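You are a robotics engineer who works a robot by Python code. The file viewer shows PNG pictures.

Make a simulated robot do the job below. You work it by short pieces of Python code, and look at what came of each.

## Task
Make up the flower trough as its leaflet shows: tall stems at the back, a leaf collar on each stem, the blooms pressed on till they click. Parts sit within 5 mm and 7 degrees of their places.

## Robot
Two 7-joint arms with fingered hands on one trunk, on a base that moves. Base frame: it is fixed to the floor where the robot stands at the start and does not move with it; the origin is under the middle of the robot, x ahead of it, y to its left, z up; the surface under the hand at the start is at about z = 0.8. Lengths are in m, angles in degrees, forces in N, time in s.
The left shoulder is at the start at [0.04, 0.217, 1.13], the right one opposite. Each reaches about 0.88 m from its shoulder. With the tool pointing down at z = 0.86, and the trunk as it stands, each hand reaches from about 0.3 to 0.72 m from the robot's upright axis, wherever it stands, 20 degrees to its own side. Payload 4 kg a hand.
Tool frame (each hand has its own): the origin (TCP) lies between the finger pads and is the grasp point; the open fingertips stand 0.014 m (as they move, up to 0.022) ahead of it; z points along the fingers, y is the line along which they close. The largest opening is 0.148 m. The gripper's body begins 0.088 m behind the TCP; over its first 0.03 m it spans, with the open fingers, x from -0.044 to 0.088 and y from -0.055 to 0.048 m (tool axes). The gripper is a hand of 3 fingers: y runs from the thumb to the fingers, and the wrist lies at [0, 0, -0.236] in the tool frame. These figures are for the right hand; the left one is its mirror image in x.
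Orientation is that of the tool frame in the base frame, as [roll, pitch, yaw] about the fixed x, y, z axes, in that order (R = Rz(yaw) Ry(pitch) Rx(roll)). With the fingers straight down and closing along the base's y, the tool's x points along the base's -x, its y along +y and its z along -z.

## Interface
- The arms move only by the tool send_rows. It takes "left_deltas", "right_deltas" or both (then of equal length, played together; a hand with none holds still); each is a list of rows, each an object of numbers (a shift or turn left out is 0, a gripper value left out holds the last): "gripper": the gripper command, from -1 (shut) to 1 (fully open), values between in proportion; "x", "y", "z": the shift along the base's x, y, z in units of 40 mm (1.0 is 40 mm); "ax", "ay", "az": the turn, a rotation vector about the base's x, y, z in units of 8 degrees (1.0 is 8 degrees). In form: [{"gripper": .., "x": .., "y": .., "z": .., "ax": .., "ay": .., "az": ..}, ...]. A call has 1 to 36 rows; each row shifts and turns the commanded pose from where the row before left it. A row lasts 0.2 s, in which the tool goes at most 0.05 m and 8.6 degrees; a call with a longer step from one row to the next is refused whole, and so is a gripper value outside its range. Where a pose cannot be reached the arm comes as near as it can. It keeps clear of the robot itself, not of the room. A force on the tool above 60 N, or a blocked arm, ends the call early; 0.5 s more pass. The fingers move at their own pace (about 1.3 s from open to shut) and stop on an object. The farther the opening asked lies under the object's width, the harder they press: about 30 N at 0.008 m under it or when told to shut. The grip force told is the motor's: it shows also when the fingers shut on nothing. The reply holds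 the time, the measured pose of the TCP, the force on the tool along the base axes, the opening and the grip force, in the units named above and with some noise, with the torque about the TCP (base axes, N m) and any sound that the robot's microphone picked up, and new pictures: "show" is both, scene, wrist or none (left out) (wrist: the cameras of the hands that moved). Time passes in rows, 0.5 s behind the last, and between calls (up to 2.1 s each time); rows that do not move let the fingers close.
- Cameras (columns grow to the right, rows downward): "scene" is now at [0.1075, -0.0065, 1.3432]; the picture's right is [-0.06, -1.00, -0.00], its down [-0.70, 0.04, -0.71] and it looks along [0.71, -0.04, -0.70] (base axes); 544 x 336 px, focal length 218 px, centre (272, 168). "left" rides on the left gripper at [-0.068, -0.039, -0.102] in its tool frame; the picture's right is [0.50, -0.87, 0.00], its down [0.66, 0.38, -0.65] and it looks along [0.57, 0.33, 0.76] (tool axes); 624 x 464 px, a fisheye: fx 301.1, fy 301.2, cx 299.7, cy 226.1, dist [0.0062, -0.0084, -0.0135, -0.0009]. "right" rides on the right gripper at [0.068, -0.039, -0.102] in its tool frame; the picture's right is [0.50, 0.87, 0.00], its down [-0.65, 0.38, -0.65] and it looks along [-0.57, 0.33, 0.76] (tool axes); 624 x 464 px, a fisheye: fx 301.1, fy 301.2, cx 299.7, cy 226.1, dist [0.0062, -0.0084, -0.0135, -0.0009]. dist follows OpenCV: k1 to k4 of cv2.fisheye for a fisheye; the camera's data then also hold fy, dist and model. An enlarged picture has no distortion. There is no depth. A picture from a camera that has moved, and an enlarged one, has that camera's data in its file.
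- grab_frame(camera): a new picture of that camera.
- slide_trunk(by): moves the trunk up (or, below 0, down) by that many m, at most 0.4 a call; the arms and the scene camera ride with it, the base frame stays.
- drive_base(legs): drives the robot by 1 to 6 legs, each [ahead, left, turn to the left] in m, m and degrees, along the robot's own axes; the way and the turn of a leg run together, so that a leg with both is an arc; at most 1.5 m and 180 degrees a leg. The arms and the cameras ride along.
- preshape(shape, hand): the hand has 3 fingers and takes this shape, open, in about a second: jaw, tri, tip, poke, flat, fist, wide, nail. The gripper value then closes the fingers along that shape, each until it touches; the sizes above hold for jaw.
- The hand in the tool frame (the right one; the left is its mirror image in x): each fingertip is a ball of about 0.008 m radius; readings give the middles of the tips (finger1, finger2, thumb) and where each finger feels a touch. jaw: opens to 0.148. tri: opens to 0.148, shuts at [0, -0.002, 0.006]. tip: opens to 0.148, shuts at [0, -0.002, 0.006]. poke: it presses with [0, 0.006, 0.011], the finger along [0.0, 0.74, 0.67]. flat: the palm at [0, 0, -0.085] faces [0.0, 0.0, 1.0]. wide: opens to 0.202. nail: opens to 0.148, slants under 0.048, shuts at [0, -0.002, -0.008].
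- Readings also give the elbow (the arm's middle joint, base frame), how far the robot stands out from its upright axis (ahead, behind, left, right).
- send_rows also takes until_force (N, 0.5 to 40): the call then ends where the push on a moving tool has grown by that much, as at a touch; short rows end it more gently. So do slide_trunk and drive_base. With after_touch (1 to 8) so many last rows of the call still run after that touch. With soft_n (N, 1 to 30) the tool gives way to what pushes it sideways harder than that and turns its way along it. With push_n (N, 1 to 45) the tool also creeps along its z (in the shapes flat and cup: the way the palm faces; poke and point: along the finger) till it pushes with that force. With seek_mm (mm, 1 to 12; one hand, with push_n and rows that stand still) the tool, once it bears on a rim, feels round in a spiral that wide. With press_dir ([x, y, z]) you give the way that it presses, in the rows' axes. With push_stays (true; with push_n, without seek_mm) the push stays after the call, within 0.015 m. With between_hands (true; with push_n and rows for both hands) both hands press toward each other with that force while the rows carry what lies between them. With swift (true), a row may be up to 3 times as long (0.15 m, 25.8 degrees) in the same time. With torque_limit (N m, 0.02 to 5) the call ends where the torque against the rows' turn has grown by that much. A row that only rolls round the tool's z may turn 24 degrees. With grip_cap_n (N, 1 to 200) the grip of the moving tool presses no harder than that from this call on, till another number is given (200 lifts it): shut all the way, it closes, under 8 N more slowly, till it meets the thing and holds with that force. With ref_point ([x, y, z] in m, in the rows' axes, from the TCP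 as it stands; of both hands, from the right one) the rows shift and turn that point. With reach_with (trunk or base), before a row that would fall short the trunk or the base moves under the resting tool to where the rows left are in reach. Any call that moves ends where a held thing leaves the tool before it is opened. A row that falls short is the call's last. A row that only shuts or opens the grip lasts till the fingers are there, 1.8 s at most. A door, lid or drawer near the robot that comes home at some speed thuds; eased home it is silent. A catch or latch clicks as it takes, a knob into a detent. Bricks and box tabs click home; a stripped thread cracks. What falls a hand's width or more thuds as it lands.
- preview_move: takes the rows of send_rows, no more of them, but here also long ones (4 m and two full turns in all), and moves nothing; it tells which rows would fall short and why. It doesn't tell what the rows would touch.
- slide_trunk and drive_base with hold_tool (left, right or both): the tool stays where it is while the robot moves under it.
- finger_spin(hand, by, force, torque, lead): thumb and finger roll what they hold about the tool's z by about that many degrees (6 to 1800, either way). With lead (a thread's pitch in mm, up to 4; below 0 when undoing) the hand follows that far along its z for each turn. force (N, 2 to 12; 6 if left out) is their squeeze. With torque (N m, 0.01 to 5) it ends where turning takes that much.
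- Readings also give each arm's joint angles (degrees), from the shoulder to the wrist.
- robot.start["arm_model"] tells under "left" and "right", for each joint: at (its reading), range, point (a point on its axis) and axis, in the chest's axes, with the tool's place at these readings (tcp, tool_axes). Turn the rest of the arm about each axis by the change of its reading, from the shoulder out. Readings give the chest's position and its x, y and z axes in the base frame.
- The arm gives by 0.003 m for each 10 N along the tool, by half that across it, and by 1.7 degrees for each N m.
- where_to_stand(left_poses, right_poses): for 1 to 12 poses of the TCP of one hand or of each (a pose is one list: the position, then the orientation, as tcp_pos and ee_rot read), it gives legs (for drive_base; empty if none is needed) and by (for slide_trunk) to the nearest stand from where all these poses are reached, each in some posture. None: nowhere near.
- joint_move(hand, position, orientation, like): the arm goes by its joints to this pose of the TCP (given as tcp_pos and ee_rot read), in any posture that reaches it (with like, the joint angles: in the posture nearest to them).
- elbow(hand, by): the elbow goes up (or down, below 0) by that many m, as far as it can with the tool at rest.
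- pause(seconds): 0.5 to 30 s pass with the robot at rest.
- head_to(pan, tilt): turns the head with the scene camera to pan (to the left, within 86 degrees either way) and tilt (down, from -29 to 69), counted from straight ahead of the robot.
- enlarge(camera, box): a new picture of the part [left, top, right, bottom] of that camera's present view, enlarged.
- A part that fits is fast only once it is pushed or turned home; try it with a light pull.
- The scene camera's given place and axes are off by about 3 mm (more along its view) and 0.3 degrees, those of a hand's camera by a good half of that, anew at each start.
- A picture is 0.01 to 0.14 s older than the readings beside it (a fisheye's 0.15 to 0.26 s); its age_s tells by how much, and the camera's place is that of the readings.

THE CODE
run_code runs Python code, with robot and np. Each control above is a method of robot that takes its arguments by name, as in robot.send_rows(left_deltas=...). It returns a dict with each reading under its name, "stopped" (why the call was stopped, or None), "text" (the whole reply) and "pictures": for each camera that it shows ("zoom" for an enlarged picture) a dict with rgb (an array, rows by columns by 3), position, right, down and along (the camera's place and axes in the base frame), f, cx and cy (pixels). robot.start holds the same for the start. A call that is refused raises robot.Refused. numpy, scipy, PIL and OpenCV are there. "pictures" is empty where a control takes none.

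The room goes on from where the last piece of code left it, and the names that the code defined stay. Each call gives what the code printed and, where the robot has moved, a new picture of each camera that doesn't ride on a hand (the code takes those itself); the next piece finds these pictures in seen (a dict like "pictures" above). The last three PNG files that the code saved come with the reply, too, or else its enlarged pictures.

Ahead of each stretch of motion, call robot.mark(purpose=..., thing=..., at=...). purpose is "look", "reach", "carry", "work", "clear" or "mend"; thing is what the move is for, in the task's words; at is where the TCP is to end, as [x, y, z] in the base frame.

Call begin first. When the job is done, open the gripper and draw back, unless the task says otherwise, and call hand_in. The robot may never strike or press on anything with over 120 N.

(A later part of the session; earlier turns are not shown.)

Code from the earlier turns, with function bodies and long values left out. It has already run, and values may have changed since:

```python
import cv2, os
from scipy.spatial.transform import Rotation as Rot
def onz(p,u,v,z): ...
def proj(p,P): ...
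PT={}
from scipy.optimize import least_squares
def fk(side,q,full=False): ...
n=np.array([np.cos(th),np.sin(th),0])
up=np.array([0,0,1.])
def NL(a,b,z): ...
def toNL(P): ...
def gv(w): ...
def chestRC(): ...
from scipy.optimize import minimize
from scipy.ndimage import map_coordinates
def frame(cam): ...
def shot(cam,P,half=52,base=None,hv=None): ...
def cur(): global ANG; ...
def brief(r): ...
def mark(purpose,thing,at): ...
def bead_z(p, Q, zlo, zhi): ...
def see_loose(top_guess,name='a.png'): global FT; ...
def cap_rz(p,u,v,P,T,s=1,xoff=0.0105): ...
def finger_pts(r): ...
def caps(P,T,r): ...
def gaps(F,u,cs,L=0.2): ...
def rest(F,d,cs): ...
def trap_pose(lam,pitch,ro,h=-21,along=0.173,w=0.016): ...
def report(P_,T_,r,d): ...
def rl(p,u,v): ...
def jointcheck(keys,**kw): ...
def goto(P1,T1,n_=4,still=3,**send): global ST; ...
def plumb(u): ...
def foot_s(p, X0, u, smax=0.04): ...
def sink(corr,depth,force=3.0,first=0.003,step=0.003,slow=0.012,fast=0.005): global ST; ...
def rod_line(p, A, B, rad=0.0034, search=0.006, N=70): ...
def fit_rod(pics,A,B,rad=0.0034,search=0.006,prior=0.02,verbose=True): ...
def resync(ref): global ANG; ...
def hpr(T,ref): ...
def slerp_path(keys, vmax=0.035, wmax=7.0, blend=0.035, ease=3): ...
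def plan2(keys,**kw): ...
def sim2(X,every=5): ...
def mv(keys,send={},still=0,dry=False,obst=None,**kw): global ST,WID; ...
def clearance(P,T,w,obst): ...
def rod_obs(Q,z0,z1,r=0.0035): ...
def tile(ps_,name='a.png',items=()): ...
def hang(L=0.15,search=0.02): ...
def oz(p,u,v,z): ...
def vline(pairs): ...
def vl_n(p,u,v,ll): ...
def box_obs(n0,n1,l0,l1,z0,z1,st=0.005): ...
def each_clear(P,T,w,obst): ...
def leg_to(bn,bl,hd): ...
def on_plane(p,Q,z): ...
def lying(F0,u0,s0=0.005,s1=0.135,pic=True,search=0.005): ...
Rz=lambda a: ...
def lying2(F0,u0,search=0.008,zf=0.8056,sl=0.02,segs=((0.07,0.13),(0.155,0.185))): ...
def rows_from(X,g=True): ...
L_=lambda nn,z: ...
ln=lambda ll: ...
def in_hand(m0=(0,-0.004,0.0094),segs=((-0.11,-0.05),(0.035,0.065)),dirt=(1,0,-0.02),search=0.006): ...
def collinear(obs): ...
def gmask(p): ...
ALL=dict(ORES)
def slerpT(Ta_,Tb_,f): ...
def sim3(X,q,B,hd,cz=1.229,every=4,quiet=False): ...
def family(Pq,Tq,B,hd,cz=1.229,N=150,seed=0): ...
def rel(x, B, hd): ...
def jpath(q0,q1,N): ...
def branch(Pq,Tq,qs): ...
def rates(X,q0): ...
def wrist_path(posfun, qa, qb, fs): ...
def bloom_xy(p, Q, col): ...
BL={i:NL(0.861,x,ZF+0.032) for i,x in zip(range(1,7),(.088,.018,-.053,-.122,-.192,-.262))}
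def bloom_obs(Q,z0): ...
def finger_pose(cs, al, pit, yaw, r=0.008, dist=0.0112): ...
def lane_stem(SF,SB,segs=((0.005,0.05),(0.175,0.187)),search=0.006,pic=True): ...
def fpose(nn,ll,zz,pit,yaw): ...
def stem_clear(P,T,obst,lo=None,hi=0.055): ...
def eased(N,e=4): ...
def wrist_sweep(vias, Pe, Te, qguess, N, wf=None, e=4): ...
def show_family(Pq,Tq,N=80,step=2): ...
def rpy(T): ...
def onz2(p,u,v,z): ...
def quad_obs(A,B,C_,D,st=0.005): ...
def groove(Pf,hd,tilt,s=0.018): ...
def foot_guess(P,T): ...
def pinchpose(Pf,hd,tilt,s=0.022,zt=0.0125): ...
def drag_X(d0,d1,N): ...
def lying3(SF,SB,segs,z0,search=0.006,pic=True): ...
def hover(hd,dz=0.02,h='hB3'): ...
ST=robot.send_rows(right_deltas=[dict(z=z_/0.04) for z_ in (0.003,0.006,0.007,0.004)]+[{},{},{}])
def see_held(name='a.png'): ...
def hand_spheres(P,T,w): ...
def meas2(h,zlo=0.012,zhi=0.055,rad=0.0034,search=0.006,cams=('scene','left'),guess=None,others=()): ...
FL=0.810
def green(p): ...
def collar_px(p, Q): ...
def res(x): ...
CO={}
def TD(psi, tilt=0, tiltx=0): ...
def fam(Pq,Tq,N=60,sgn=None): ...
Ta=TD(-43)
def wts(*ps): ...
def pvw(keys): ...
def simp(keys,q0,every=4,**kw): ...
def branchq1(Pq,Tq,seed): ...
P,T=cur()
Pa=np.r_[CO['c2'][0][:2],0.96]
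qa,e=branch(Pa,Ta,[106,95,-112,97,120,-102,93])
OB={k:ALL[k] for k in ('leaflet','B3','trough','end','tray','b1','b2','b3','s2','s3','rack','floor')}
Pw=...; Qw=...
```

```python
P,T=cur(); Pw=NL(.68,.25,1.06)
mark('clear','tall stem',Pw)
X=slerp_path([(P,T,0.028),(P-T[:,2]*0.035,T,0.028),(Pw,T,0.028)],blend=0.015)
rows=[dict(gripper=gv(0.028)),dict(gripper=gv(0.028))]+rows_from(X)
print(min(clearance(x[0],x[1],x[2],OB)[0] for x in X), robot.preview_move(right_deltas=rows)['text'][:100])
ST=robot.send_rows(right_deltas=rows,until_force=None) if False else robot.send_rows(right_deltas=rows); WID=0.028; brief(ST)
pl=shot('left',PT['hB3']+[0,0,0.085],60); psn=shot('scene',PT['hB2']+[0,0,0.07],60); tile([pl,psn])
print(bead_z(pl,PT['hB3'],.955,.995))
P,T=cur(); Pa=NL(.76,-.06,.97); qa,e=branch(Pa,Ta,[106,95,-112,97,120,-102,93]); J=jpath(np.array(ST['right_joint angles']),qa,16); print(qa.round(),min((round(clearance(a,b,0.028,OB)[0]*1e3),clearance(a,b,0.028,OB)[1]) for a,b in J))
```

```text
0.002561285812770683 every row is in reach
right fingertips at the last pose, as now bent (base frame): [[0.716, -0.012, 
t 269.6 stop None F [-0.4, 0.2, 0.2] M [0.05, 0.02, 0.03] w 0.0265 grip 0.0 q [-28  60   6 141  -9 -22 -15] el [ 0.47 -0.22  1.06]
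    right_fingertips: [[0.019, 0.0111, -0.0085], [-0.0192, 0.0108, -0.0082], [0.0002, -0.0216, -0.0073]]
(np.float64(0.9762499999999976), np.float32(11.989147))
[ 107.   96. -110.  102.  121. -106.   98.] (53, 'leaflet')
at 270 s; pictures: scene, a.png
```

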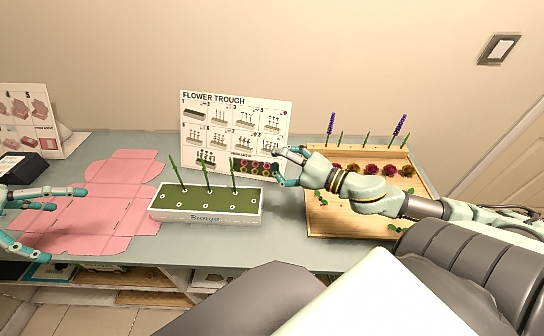

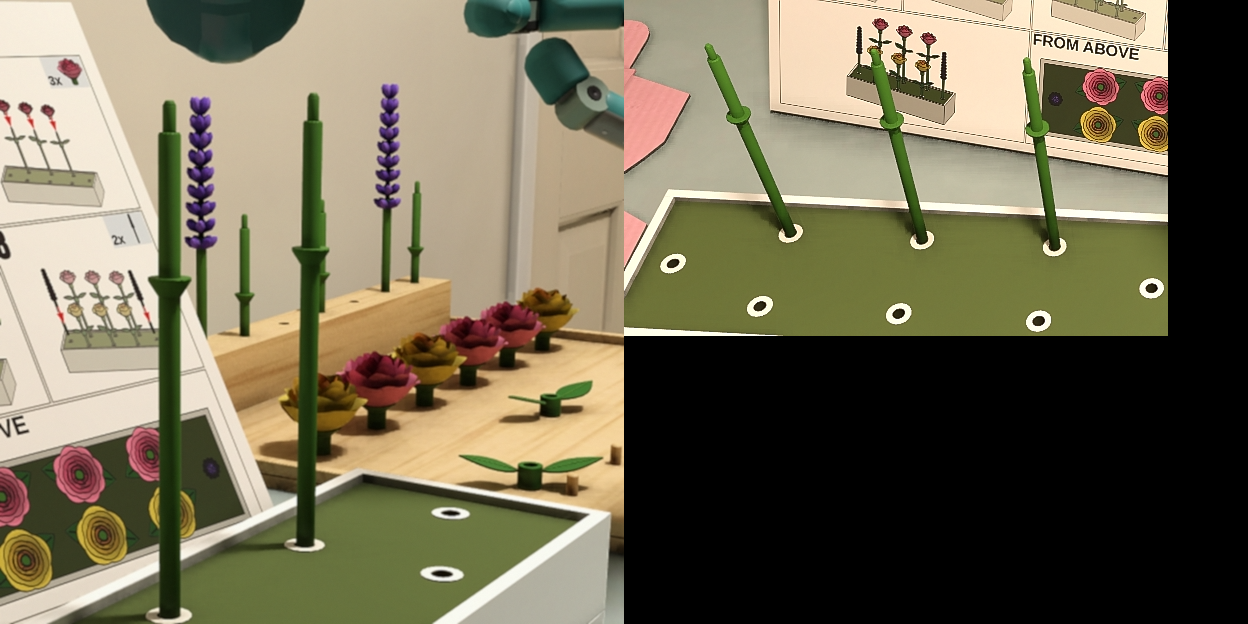

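```python
mark('reach','leaf collar',CO['c2'][0]+up*0.016)
ST=robot.joint_move(hand='right',position=[float(v) for v in Pa],orientation=[float(v) for v in rpy(Ta)],like=[float(v) for v in qa]); brief(ST)
ST=robot.preshape(shape='jaw',hand='right'); SHAPE='jaw'; WID=0.148; brief(ST)
Rf=frame('right'); Q=CO['c2'][0]+up*0.012
pr=shot('right',Q,70,Rf); pl=shot('left',Q,26); psn=shot('scene',Q,40)
tile([pr,pl,psn],items=[([Q],(255,0,0))]); print(toNL(cur()[0]))
```

```text
t 275.5 stop None F [-0.5, 0.3, 0.3] M [-0.02, 0.0, -0.01] w 0.0265 grip 0.1 q [  97   97 -100  104  121 -105   98] el [ 0.53 -0.23  1.23]
    right_fingertips: [[0.019, 0.0111, -0.0085], [-0.0192, 0.0108, -0.0082], [0.0002, -0.0216, -0.0073]]
t 276.4 stop None F [0.6, -0.3, -0.6] M [0.01, 0.01, 0.0] w 0.14 grip 0.1 q [  97   97 -100  104  121 -105   98] el [ 0.53 -0.23  1.23]
    right_fingertips: [[0.069, 0.0397, 0.0068], [-0.069, 0.0404, 0.0075], [-0.0002, -0.0797, 0.0059]]
[ 0.7604 -0.0601  0.971 ]
at 277 s; pictures: scene, a.png
```

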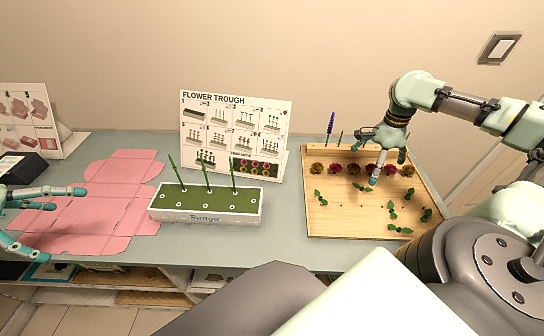

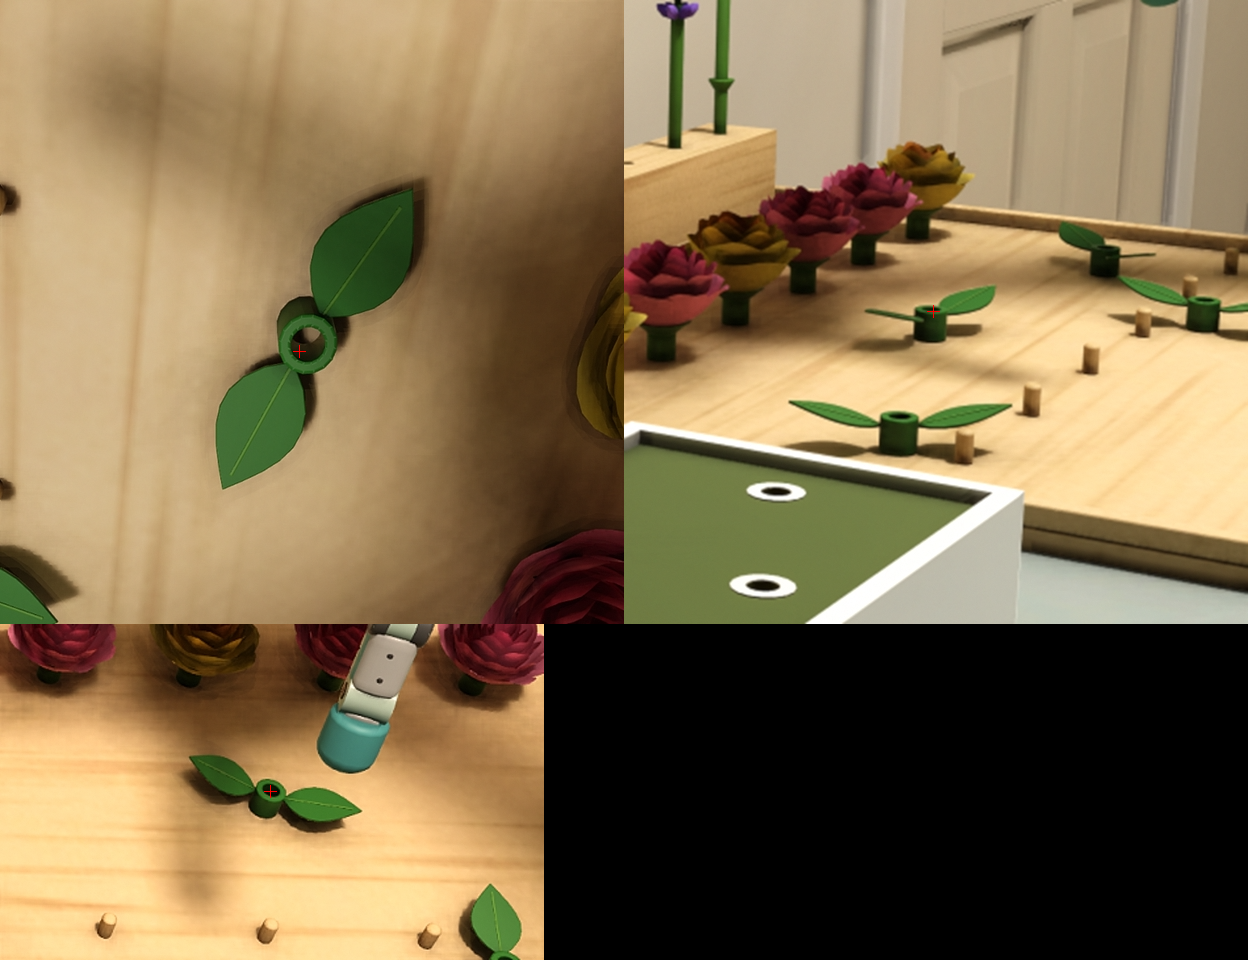

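```python
def projN(p,Q):
    d=Q-p['position']; z=d@p['along']; return np.stack([p['cx']+p['f']*(d@p['right'])/z,p['cy']+p['f']*(d@p['down'])/z],-1)
CM=dict(ri=4.2,ro=6.5,ht=12.,r0=6.,z0=6.5,r1=38.6,z1=16.6,W=10.,a=0.85,b=0.9)
def collar_curves(m=None):
    m=m or CM; th=np.linspace(0,2*np.pi,49); cs=[]
    for r in (m['ri'],m['ro']): cs.append(np.c_[r*np.cos(th),r*np.sin(th),0*th+m['ht']])
    u=np.linspace(0.08,0.995,30); hw=m['W']*np.sin(np.pi*u**m['a'])**m['b']
    for s in (1,-1):
        for k in (1,-1): cs.append(np.c_[s*(m['r0']+u*(m['r1']-m['r0'])),k*hw,m['z0']+u*(m['z1']-m['z0'])])
    return [c*1e-3 for c in cs]
def grads(p,sig):
    im=np.sqrt(np.asarray(p['rgb']).astype(np.float32)+4); b=cv2.GaussianBlur(im,(0,0),sig)
    return np.concatenate([cv2.Sobel(b,cv2.CV_32F,1,0)*sig/8,cv2.Sobel(b,cv2.CV_32F,0,1)*sig/8],2)
def edge_score(p,G,cs,mask=None):
    sc=[]
    for c in cs:
        uv=projN(p,c); t=np.gradient(uv,axis=0); t/=np.linalg.norm(t,axis=1,keepdims=True)+1e-9
        g=np.stack([map_coordinates(G[...,k],[uv[:,1],uv[:,0]],order=1) for k in range(6)],1)
        v=np.linalg.norm(g[:,:3]*-t[:,1:2]+g[:,3:]*t[:,:1],axis=1); v=np.sqrt(v+0.02)
        if mask is not None: v=v*map_coordinates(mask,[uv[:,1],uv[:,0]],order=1)
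        sc.append(v)
    return np.concatenate(sc).mean()
def nearg(p,k=9): return cv2.GaussianBlur(cv2.dilate(green(p).astype(np.uint8),np.ones((k,k),np.uint8)).astype(np.float32),(0,0),2)
def fit_model(pics,curves,O,R,dof=(0,1,5),sigs=(1.6,0.8,0.35),masks=None,extra=None):
    # O,R: first guess of the part's frame; dof: 0-2 shifts (mm), 3-5 turns (deg) in that frame; sigs in mm
    x=np.zeros(len(dof)); masks=masks or [None]*len(pics)
    def pose_(x):
        v=np.zeros(6); v[list(dof)]=x; return O+R@v[:3]*1e-3,R@Rot.from_rotvec(v[3:],degrees=True).as_matrix()
    for sg in sigs:
        Gs=[grads(p,max(1.0,sg*1e-3*p['f']/np.linalg.norm(O-p['position']))) for p in pics]
        def f(x):
            o,r=pose_(x); cs=[o+c@r.T for c in curves]; return -sum(edge_score(p,G,cs,m) for p,G,m in zip(pics,Gs,masks))
        st=np.array([sg if d<3 else 2.5*sg for d in dof])
        s=minimize(f,x,method='Nelder-Mead',options=dict(initial_simplex=np.vstack([x,x+np.diag(st)]),xatol=0.02,fatol=1e-5,maxfev=600)); x=s.x
    return (*pose_(x),-s.fun/len(pics))
def draw(curves,O,R,col=(255,0,0)): return [(O+c@R.T,col) for c in curves]
O,R,sc=fit_model([pr],collar_curves(),CO['c2'][0],Rz(CO['c2'][1]),dof=(0,1,2,5),masks=[nearg(pr)]); print(toNL(O),np.degrees(np.arctan2(R[1,0],R[0,0])),sc)
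keys_=['ri','ro','r0','r1','W','a','b']; G=grads(pr,1.3); O=onz(pr,*proj(pr,O+up*.012),FL+.012)-up*.012
def f(x):
    m=dict(CM); m.update(zip(keys_,x[:7])); r=R@Rz(x[9]); return -edge_score(pr,G,[O+[x[7]*1e-3,x[8]*1e-3,0]+c@r.T for c in collar_curves(m)])
x=np.r_[[CM[k] for k in keys_],0,0,0]
for _ in range(3): s=minimize(f,x,method='Nelder-Mead',options=dict(initial_simplex=np.vstack([x,x+np.diag([.2,.2,.5,.5,.5,.05,.08,.3,.3,.5])]),maxfev=1500)); x=s.x
print(dict(zip(keys_,x.round(2))),x[7:],s.fun); CM.update(zip(keys_,x[:7])); O=O+[x[7]*1e-3,x[8]*1e-3,0]; R=R@Rz(x[9])
print(toNL(O),np.degrees(np.arctan2(R[1,0],R[0,0])))
tile([pr,pl,psn],items=draw(collar_curves(),O,R))
```

```text
[ 0.7809 -0.0671  0.8132] 46.8150678112102 1.1736988205509908
{'ri': np.float64(4.02), 'ro': np.float64(6.66), 'r0': np.float64(5.55), 'r1': np.float64(38.75), 'W': np.float64(10.55), 'a': np.float64(0.88), 'b': np.float64(0.95)} [ 0.0404 -0.0314 -0.2036] -1.2785739529896052
[ 0.7814 -0.0683  0.81  ] 46.61148038409689
at 277 s; pictures: a.png
```

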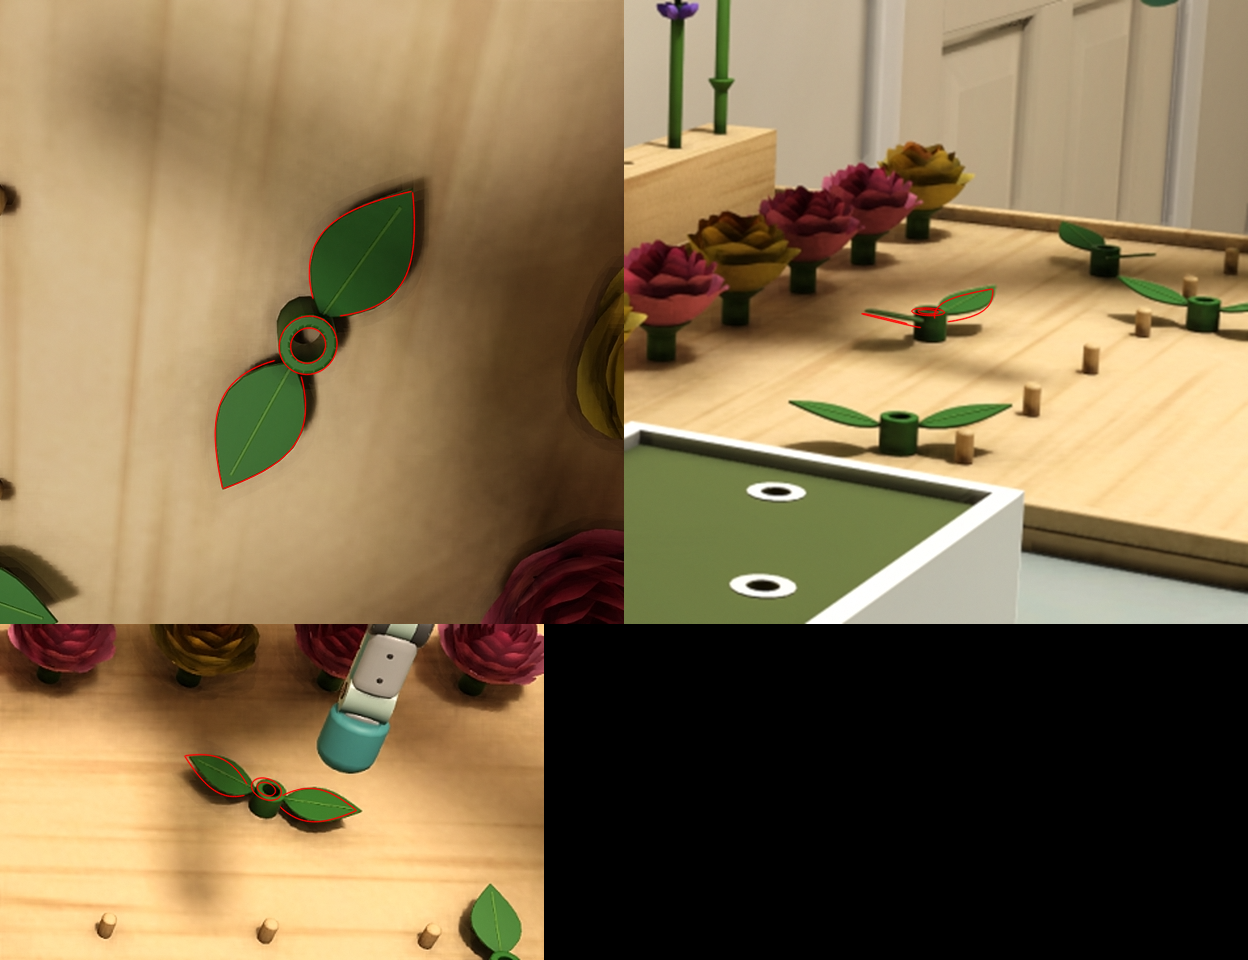

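```python
CO['c2']=(O,np.degrees(np.arctan2(R[1,0],R[0,0])))
def grip_pose(k,psi,dz=0.0,off=0.004):
    O,a=CO[k]; a=a-90; a+=180*round((psi-a)/180); T=TD(a); return O+T[:,1]*off+up*(0.0155+dz),T
Pg,Tg=grip_pose('c2',-43,0.016)
WID=0.14
mv([(Pg+up*0.05,Tg,0.075),(Pg,Tg,0.056)],still=3,obst={k:ALL[k] for k in ('b2','b3','b4','floor','rack')},vmax=0.03)
def see_collar(O,a,half=80,others=True):
    Q=O+up*0.012; pr=shot('right',Q,half); O2,R2,sc=fit_model([pr],collar_curves(),O,Rz(a),dof=(0,1,5),masks=[nearg(pr)],sigs=(2.5,1.2,0.6,0.3))
    a2=np.degrees(np.arctan2(R2[1,0],R2[0,0])); P,T=cur(); print('collar',toNL(O2),round(a2,1),'sc',round(sc,2),'in tool mm',(T.T@(O2-P)*1e3).round(1),'yaw in tool',round(np.degrees(np.arctan((T.T@R2[:,0])[1]/(T.T@R2[:,0])[0])),1))
    tile([pr]+([shot('left',Q,26),shot('scene',Q,30)] if others else []),items=draw(collar_curves(),O2,R2)); return O2,a2
CO['c2']=see_collar(*CO['c2'])
```

```text
least clearance 2.9 mm ('b3', [43.0, 30.0, -7.0]) row 7 of 7
rows 10 at [ 0.7845 -0.07    0.8415] err mm [-0.6 -0.2  0. ]
t 278.7 stop None F [0.1, -0.7, -1.1] M [0.0, -0.01, 0.0] w 0.056 grip 0.0 q [  83   88 -112   90  110  -71   80] el [ 0.57 -0.2   1.22]
    right_mean force: [-0.13, 0.09, -0.06]
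    right_fingertips: [[0.0308, 0.0177, 0.0059], [-0.0308, 0.0179, 0.0056], [-0.0003, -0.0364, 0.0054]]
collar [ 0.7806 -0.0691  0.81  ] 46.8 sc 1.06 in tool mm [-0.8 -3.8 31.5] yaw in tool -0.1
at 279 s; pictures: scene, a.png
```

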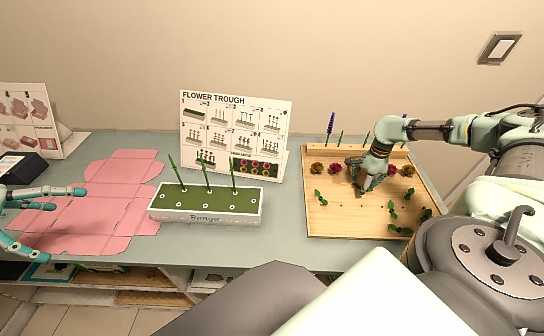

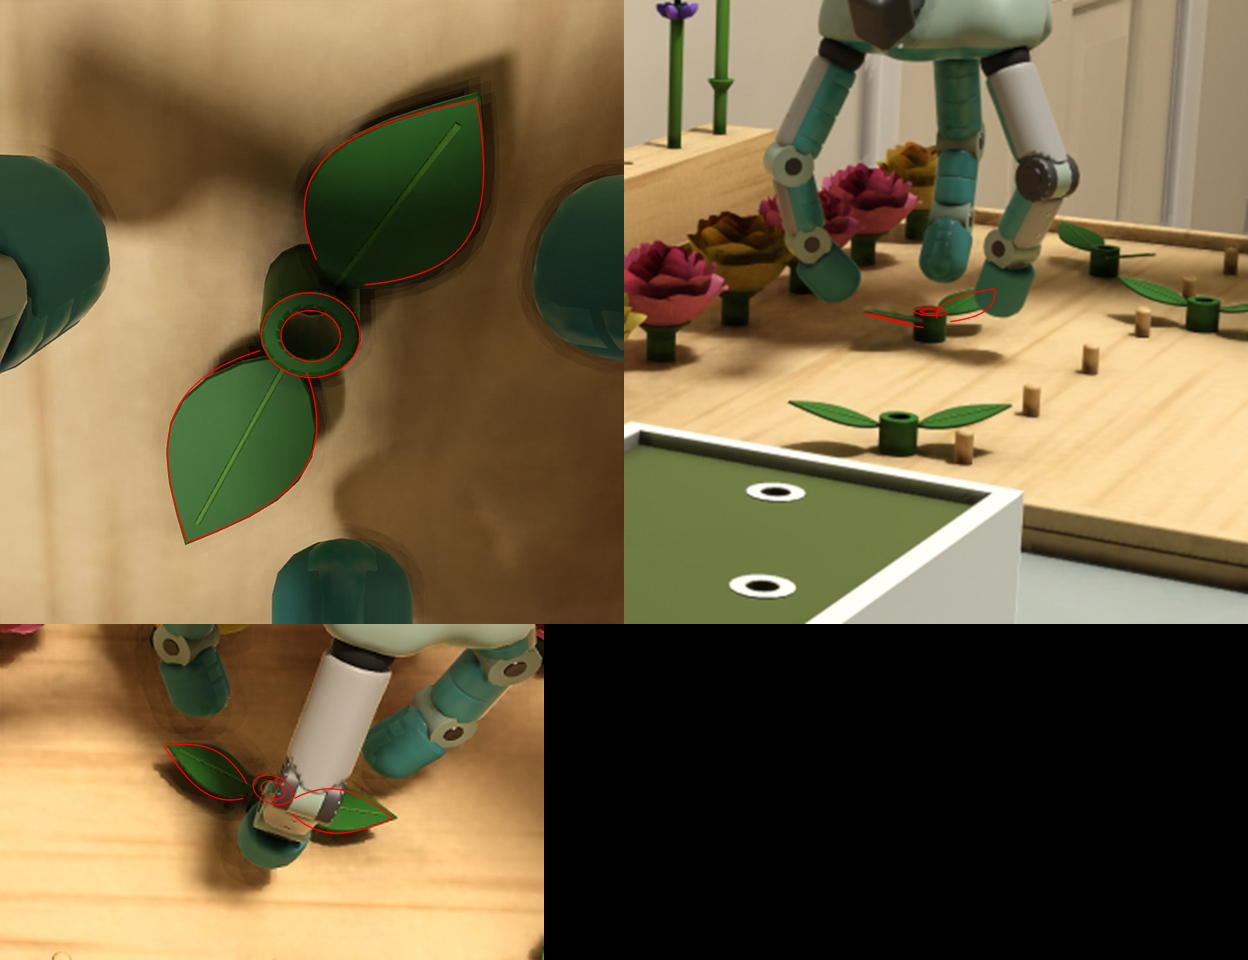

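```python
P,T=cur(); d=T[:,0]*-0.0007
rows=[dict(x=float(d[0]/.04),y=float(d[1]/.04),z=-0.004/.04,gripper=gv(0.047))]+[dict(z=-s/.04) for s in (0.004,0.003,0.002,0.002,0.0015,0.0015)]
ST=robot.send_rows(right_deltas=rows,until_force=2.5); WID=0.047; brief(ST); print(toNL(cur()[0]))
CO['c2']=see_collar(*CO['c2'],half=90)
```

```text
t 280.4 stop None F [0.3, -0.8, 2.7] M [-0.06, 0.02, 0.04] w 0.0474 grip 0.0 q [  80   87 -114   88  109  -67   78] el [ 0.58 -0.19  1.21]
    right_fingertips: [[0.0266, 0.0164, 0.0063], [-0.0272, 0.0155, 0.0066], [-0.0003, -0.0315, 0.0061]]
    right_touch: [-, [-0.0255, 0.0151, 0.0154], -]
[ 0.7837 -0.0722  0.8242]
collar [ 0.781  -0.0693  0.81  ] 46.8 sc 0.92 in tool mm [ 1.6 -3.6 14.2] yaw in tool -0.2
at 280 s; pictures: scene, a.png
```

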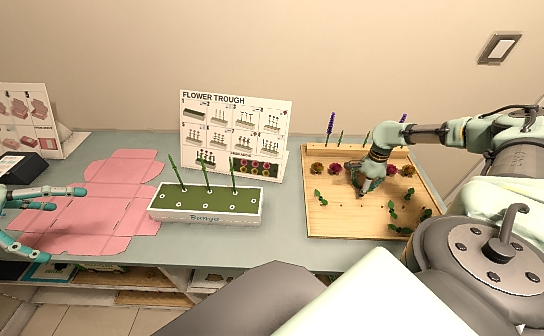

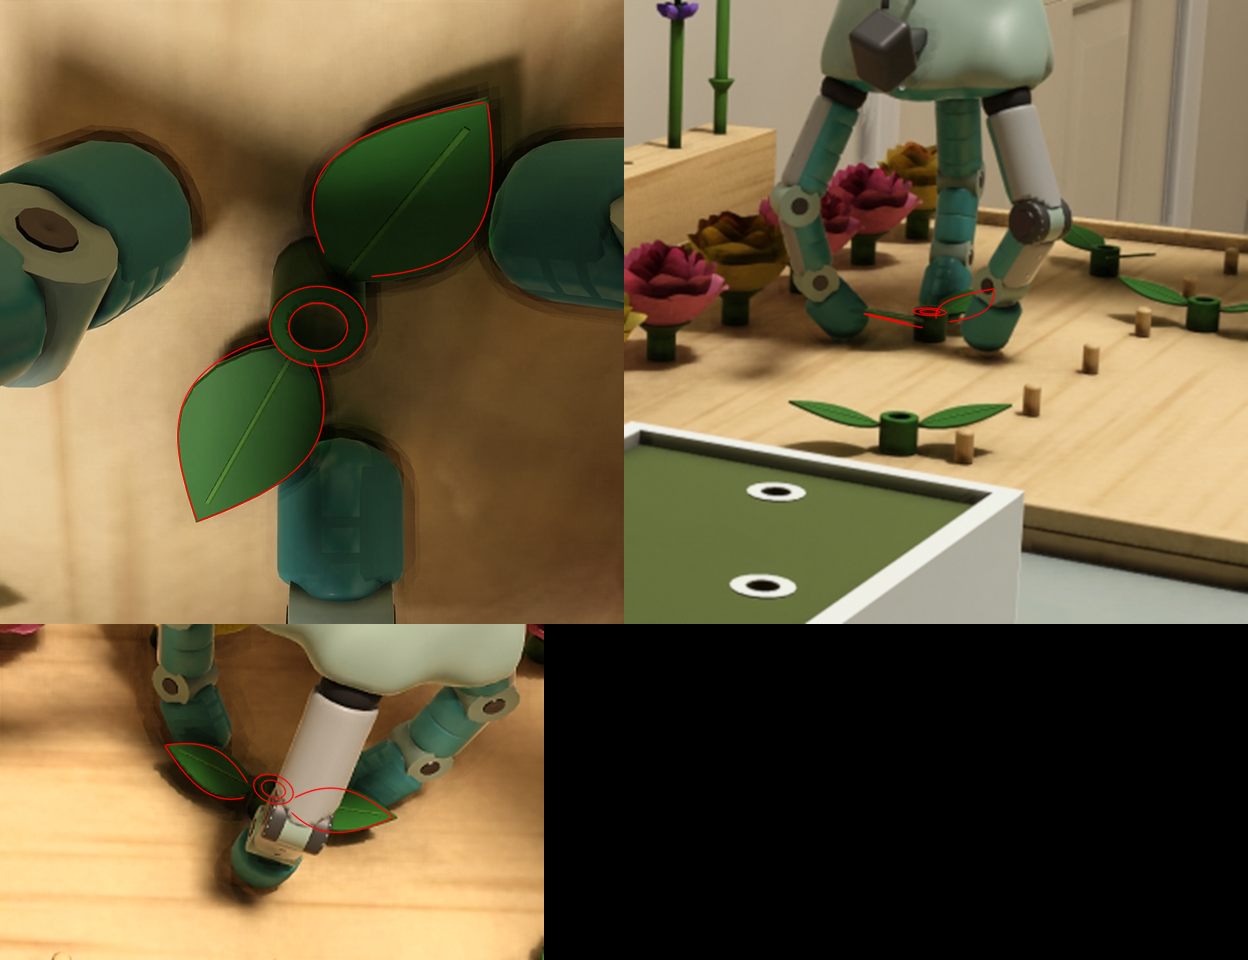

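```python
P,T=cur(); d=T[:,0]*0.001
rows=[dict(x=float(d[0]/.04),y=float(d[1]/.04),z=0.0012/.04),dict(gripper=-1.0),dict(),dict()]
ST=robot.send_rows(right_deltas=rows,grip_cap_n=6); WID=0.; brief(ST); print(toNL(cur()[0]))
def held_collar(O,R,half=80,cams=('right',),name='a.png',sigs=(1.6,0.8,0.4,0.25)):
    Q=O+R[:,2]*0.010; ps=[shot('right',Q,half),shot('left',Q,20),shot('scene',Q,26)]; use=[p for p in ps if p['cam'] in cams]
    O2,R2,sc=fit_model(use,collar_curves(),O,R,dof=(0,1,2,3,4,5),masks=[nearg(p) for p in use],sigs=sigs); P,T=cur()
    print('collar',toNL(O2),'heading',round(np.degrees(np.arctan2(R2[1,0],R2[0,0])),1),'tilt',np.degrees(R2[:2,2]).round(1),'sc',round(sc,2),'in tool mm',(T.T@(O2-P)*1e3).round(1),'axis in tool',np.degrees((T.T@R2[:,2])[:2]).round(1))
    tile(ps,name,items=draw(collar_curves(),O2,R2)); return O2,R2,ps
O,R,ps=held_collar(CO['c2'][0],Rz(CO['c2'][1]))
```

```text
t 282.6 stop None F [-0.6, 0.3, -0.9] M [-0.01, -0.02, 0.02] w 0.0124 grip 6.0 q [  81   87 -113   88  109  -67   78] el [ 0.58 -0.19  1.21]
    right_mean force: [-0.03, -0.35, 0.94]
    right_fingertips: [[0.0119, 0.0059, 0.0053], [-0.0098, 0.0048, 0.0065], [0.0004, -0.0142, 0.0049]]
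    right_touch: [[0.0083, 0.0036, 0.0063], [-0.0063, 0.0032, 0.0047], [0.001, -0.009, 0.0023]]
[ 0.7864 -0.0695  0.8243]
collar [ 0.7828 -0.0682  0.8098] heading 35.5 tilt [  0.8 -12.1] sc 0.5 in tool mm [-0.3 -3.8 14.5] axis in tool [-7.9  8.5]
at 283 s; pictures: scene, a.png
```

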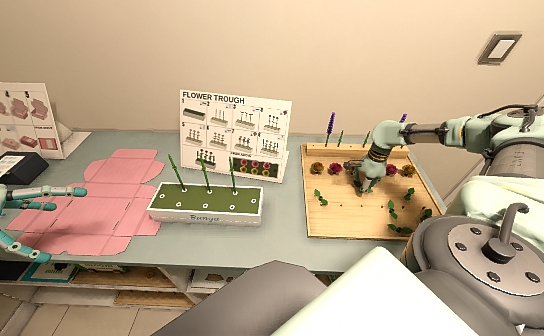

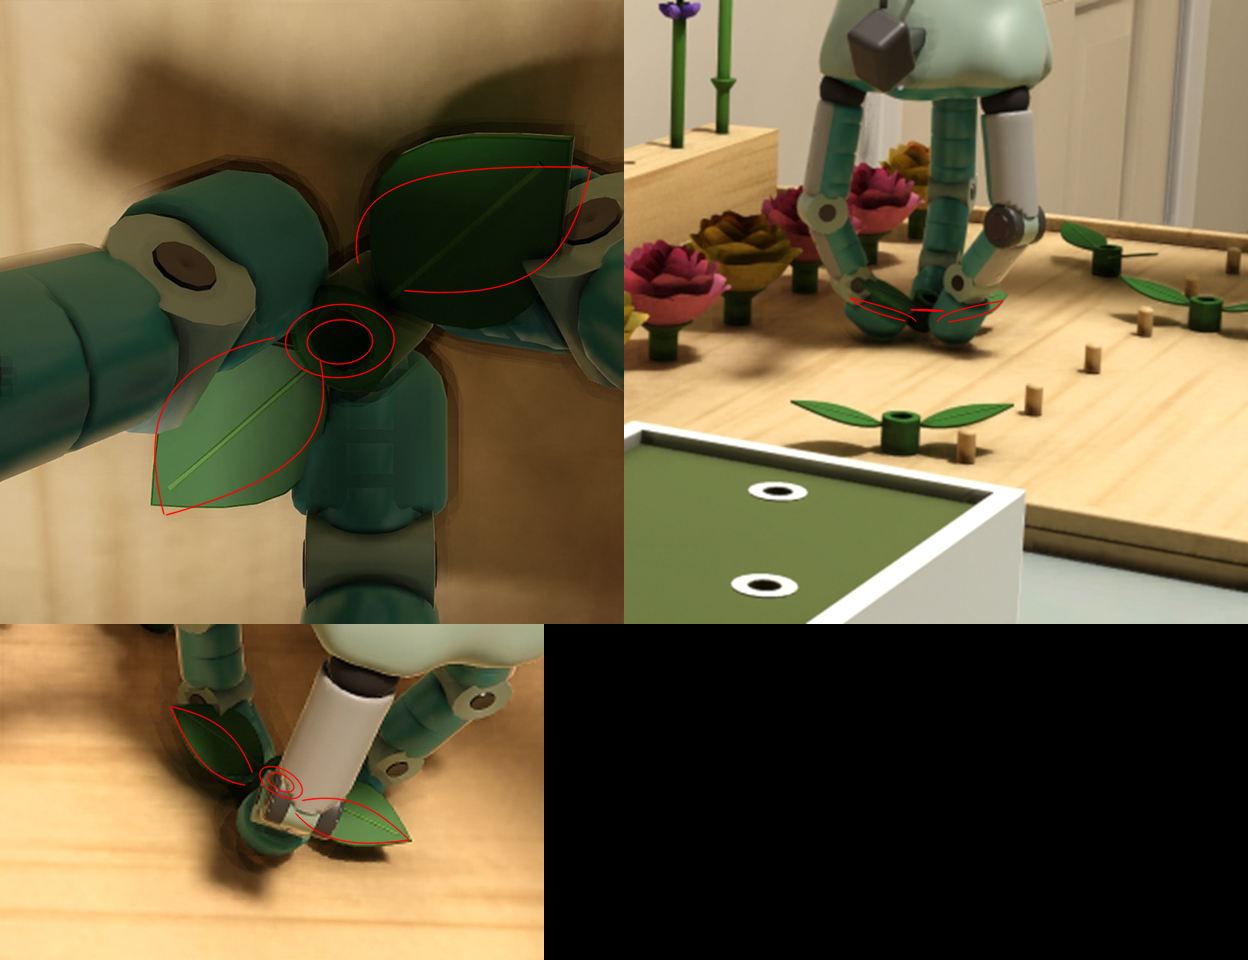

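```python
def refit(ps,O,R,rolls=(-35,-18,0,18,35),yaws=(-15,0,15),sigs=(1.6,0.8,0.4,0.25),top=3):
    ms=[nearg(p) for p in ps]; out=[]
    for ro in rolls:
        for ya in yaws:
            c=O+R[:,2]*0.009; R1=R@Rz(ya)@Rot.from_euler('x',ro,degrees=True).as_matrix()
            cs=[k-[0,0,0.009] for k in collar_curves()]
            c2,R2,sc=fit_model(ps,cs,c+up*0.001,R1,dof=(0,1,2,3,4,5),masks=ms,sigs=sigs); out.append((sc,c2-R2[:,2]*0.009,R2))
    out.sort(key=lambda o:-o[0]); P,T=cur()
    for sc,O2,R2 in out[:top]: print('sc %.3f'%sc,toNL(O2),'heading',round(np.degrees(np.arctan2(R2[1,0],R2[0,0])),1),'in tool mm',(T.T@(O2-P)*1e3).round(1),'axis in tool',(T.T@R2[:,2]).round(2))
    return out[0][1:]
O,R=refit([ps[0],ps[2]],O,Rz(36))
tile(ps,items=draw(collar_curves(),O,R))
```

```text
sc 0.508 [ 0.7883 -0.0696  0.8124] heading 39.6 in tool mm [ 0.6  1.8 11.8] axis in tool [-0.15 -0.3  -0.94]
sc 0.508 [ 0.7883 -0.0696  0.8124] heading 39.6 in tool mm [ 0.6  1.8 11.8] axis in tool [-0.15 -0.3  -0.94]
sc 0.508 [ 0.7883 -0.0696  0.8124] heading 39.6 in tool mm [ 0.6  1.8 11.8] axis in tool [-0.15 -0.3  -0.94]
at 283 s; pictures: a.png
```

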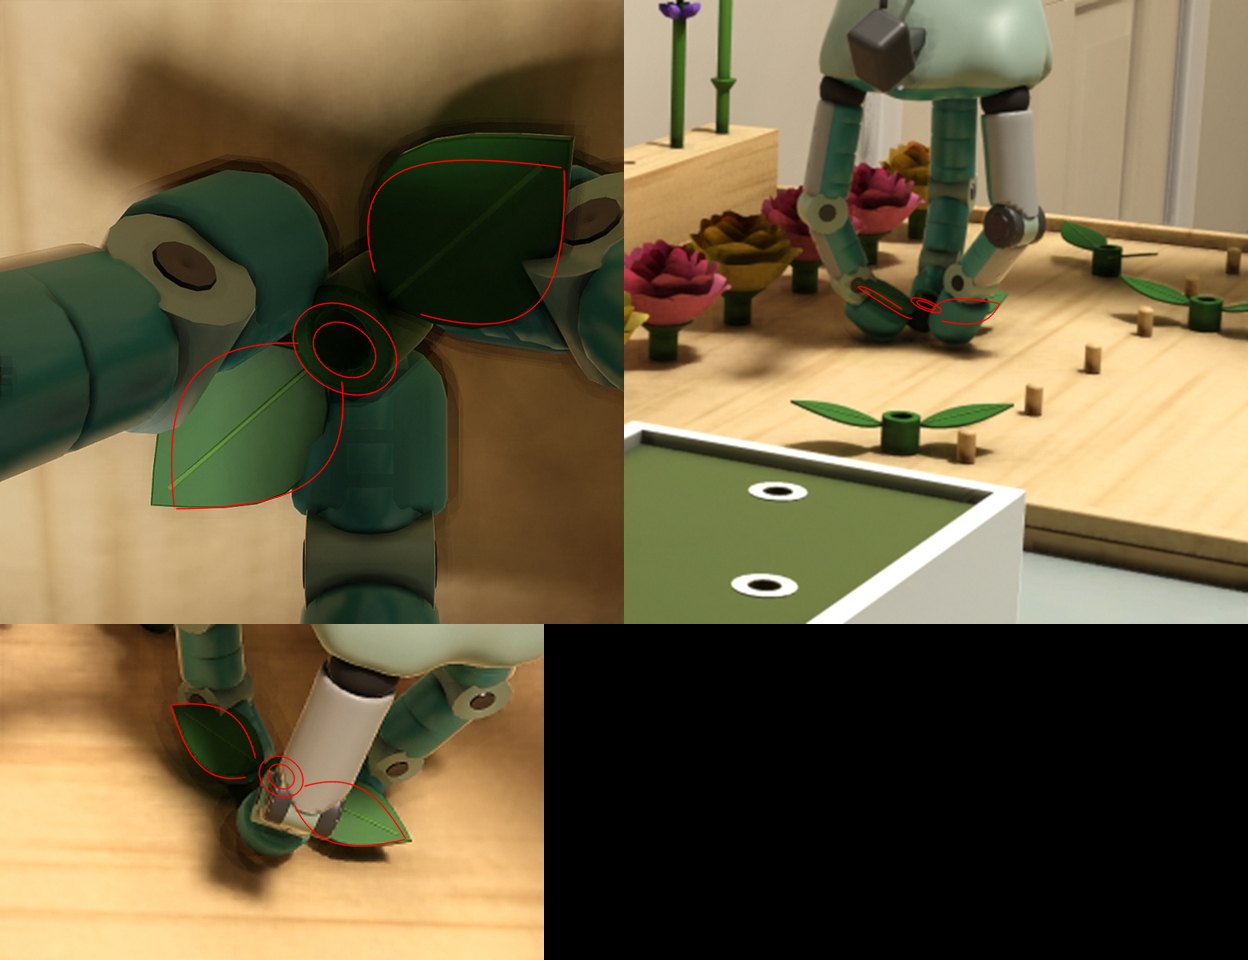

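```python
def bright(p,g=0.5):
    q=dict(p); im=np.asarray(p['rgb']).astype(np.float32)/255; q['rgb']=(np.clip(im/np.percentile(im,97),0,1)**g*255).astype(np.uint8); return q
Q=O+R[:,2]*0.008
p1=shot('right',Q,40); p2=shot('left',Q,12); p3=shot('scene',Q,16)
tile([bright(p1),bright(p2,0.6),bright(p3,0.6)])
```

```text
at 283 s; pictures: a.png
```

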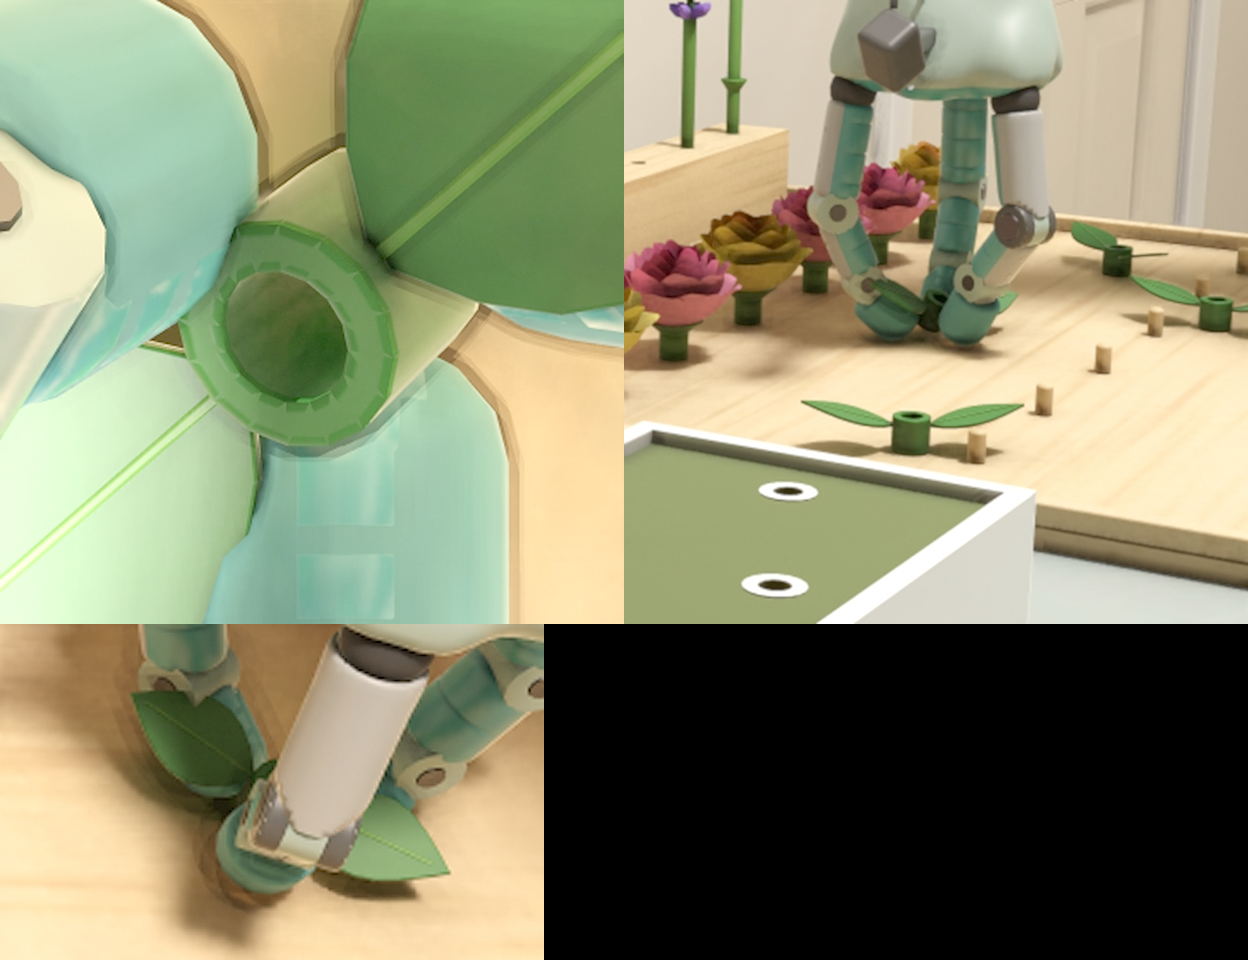

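```python
tipA=np.array([CM['r1'],0,CM['z1']])*1e-3; tipB=tipA*[-1,1,1]
ob=[(ps[0],tipA,(573,137)),(ps[0],tipB,(152,505)),(p1,np.array([0,0,.012]),(287,333)),(p1,np.array([.0062,0,.007]),(378,252)),(ps[2],tipA,(171,83)),(ps[2],tipB,(411,217))]
def f(x):
    o=O+x[:3]*1e-3; r=Rot.from_rotvec(x[3:],degrees=True).as_matrix()@R
    return np.concatenate([(proj(p,o+r@m)-uv)/(p['f']/np.linalg.norm(o-p['position'])*1e-3)*(0.3 if p['cam']=='scene' else 1) for p,m,uv in ob])
s=least_squares(f,np.zeros(6)); print(s.fun.round(2)); O1=O+s.x[:3]*1e-3; R1=Rot.from_rotvec(s.x[3:],degrees=True).as_matrix()@R
P,T=cur(); print(toNL(O1),T.T@(O1-P)*1e3,(T.T@R1).round(2))
def tube_lines(p,O,R):
    v=O-p['position']; sd=np.cross(v,R[:,2]); sd/=np.linalg.norm(sd); return [([O+s*sd*.0066,O+s*sd*.0066+R[:,2]*.012],(0,0,255)) for s in (1,-1)]
tile([bright(ps[0]),bright(p1),ps[2]],items=draw(collar_curves(),O1,R1)+tube_lines(p1,O1,R1))
```

```text
[-0.15  0.38 -0.11  0.29 -0.17  0.22  0.45 -0.43 -0.76  0.56 -0.65  0.15]
[ 0.7887 -0.0715  0.8111] [-1.1342  2.8977 13.1482] [[ 0.98  0.2  -0.01]
 [ 0.18 -0.89 -0.42]
 [-0.1   0.41 -0.91]]
at 283 s; pictures: a.png
```

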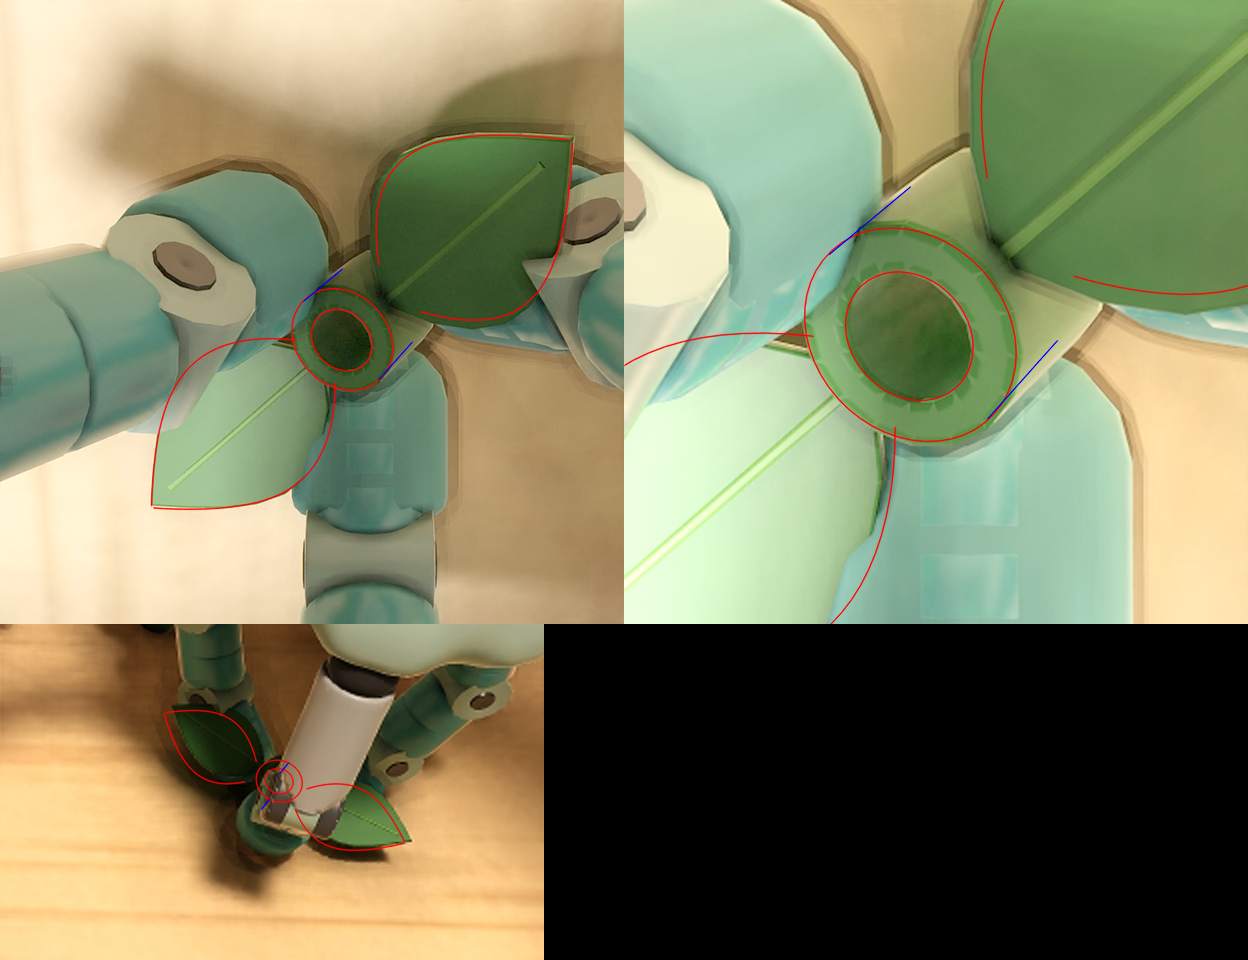

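```python
P,T=cur(); HO=T.T@(O1-P); HR=T.T@R1
mark('carry','leaf collar',np.r_[PT['hB2'][:2],0.99])
WID=0.
mv([(P+up*0.07-n*0.01,T)],still=2,vmax=0.02)
P,T=cur(); O,R=P+T@HO,T@HR
p0=shot('right',O+R[:,2]*.008,80); p1=shot('right',O+R[:,2]*.008,40)
tile([bright(p0),bright(p1),shot('left',O,12),shot('scene',O,20)],items=draw(collar_curves(),O,R))
```

```text
rows 8 at [ 0.7757 -0.0682  0.8947] err mm [-0.7  1.3  0.4]
t 284.4 stop None F [0.5, -0.4, 0.7] M [0.02, -0.01, 0.02] w 0.0131 grip 6.1 q [  86   93 -105   96  112  -84   86] el [ 0.55 -0.21  1.22]
    right_mean force: [-0.59, 0.26, 0.1]
    right_fingertips: [[0.0119, 0.0059, 0.0053], [-0.01, 0.0061, 0.006], [0.0004, -0.0142, 0.0049]]
    right_touch: [[0.0075, 0.0045, 0.0055], [-0.0061, 0.0043, 0.0061], [0.0006, -0.0094, 0.0011]]
at 284 s; pictures: scene, a.png
```

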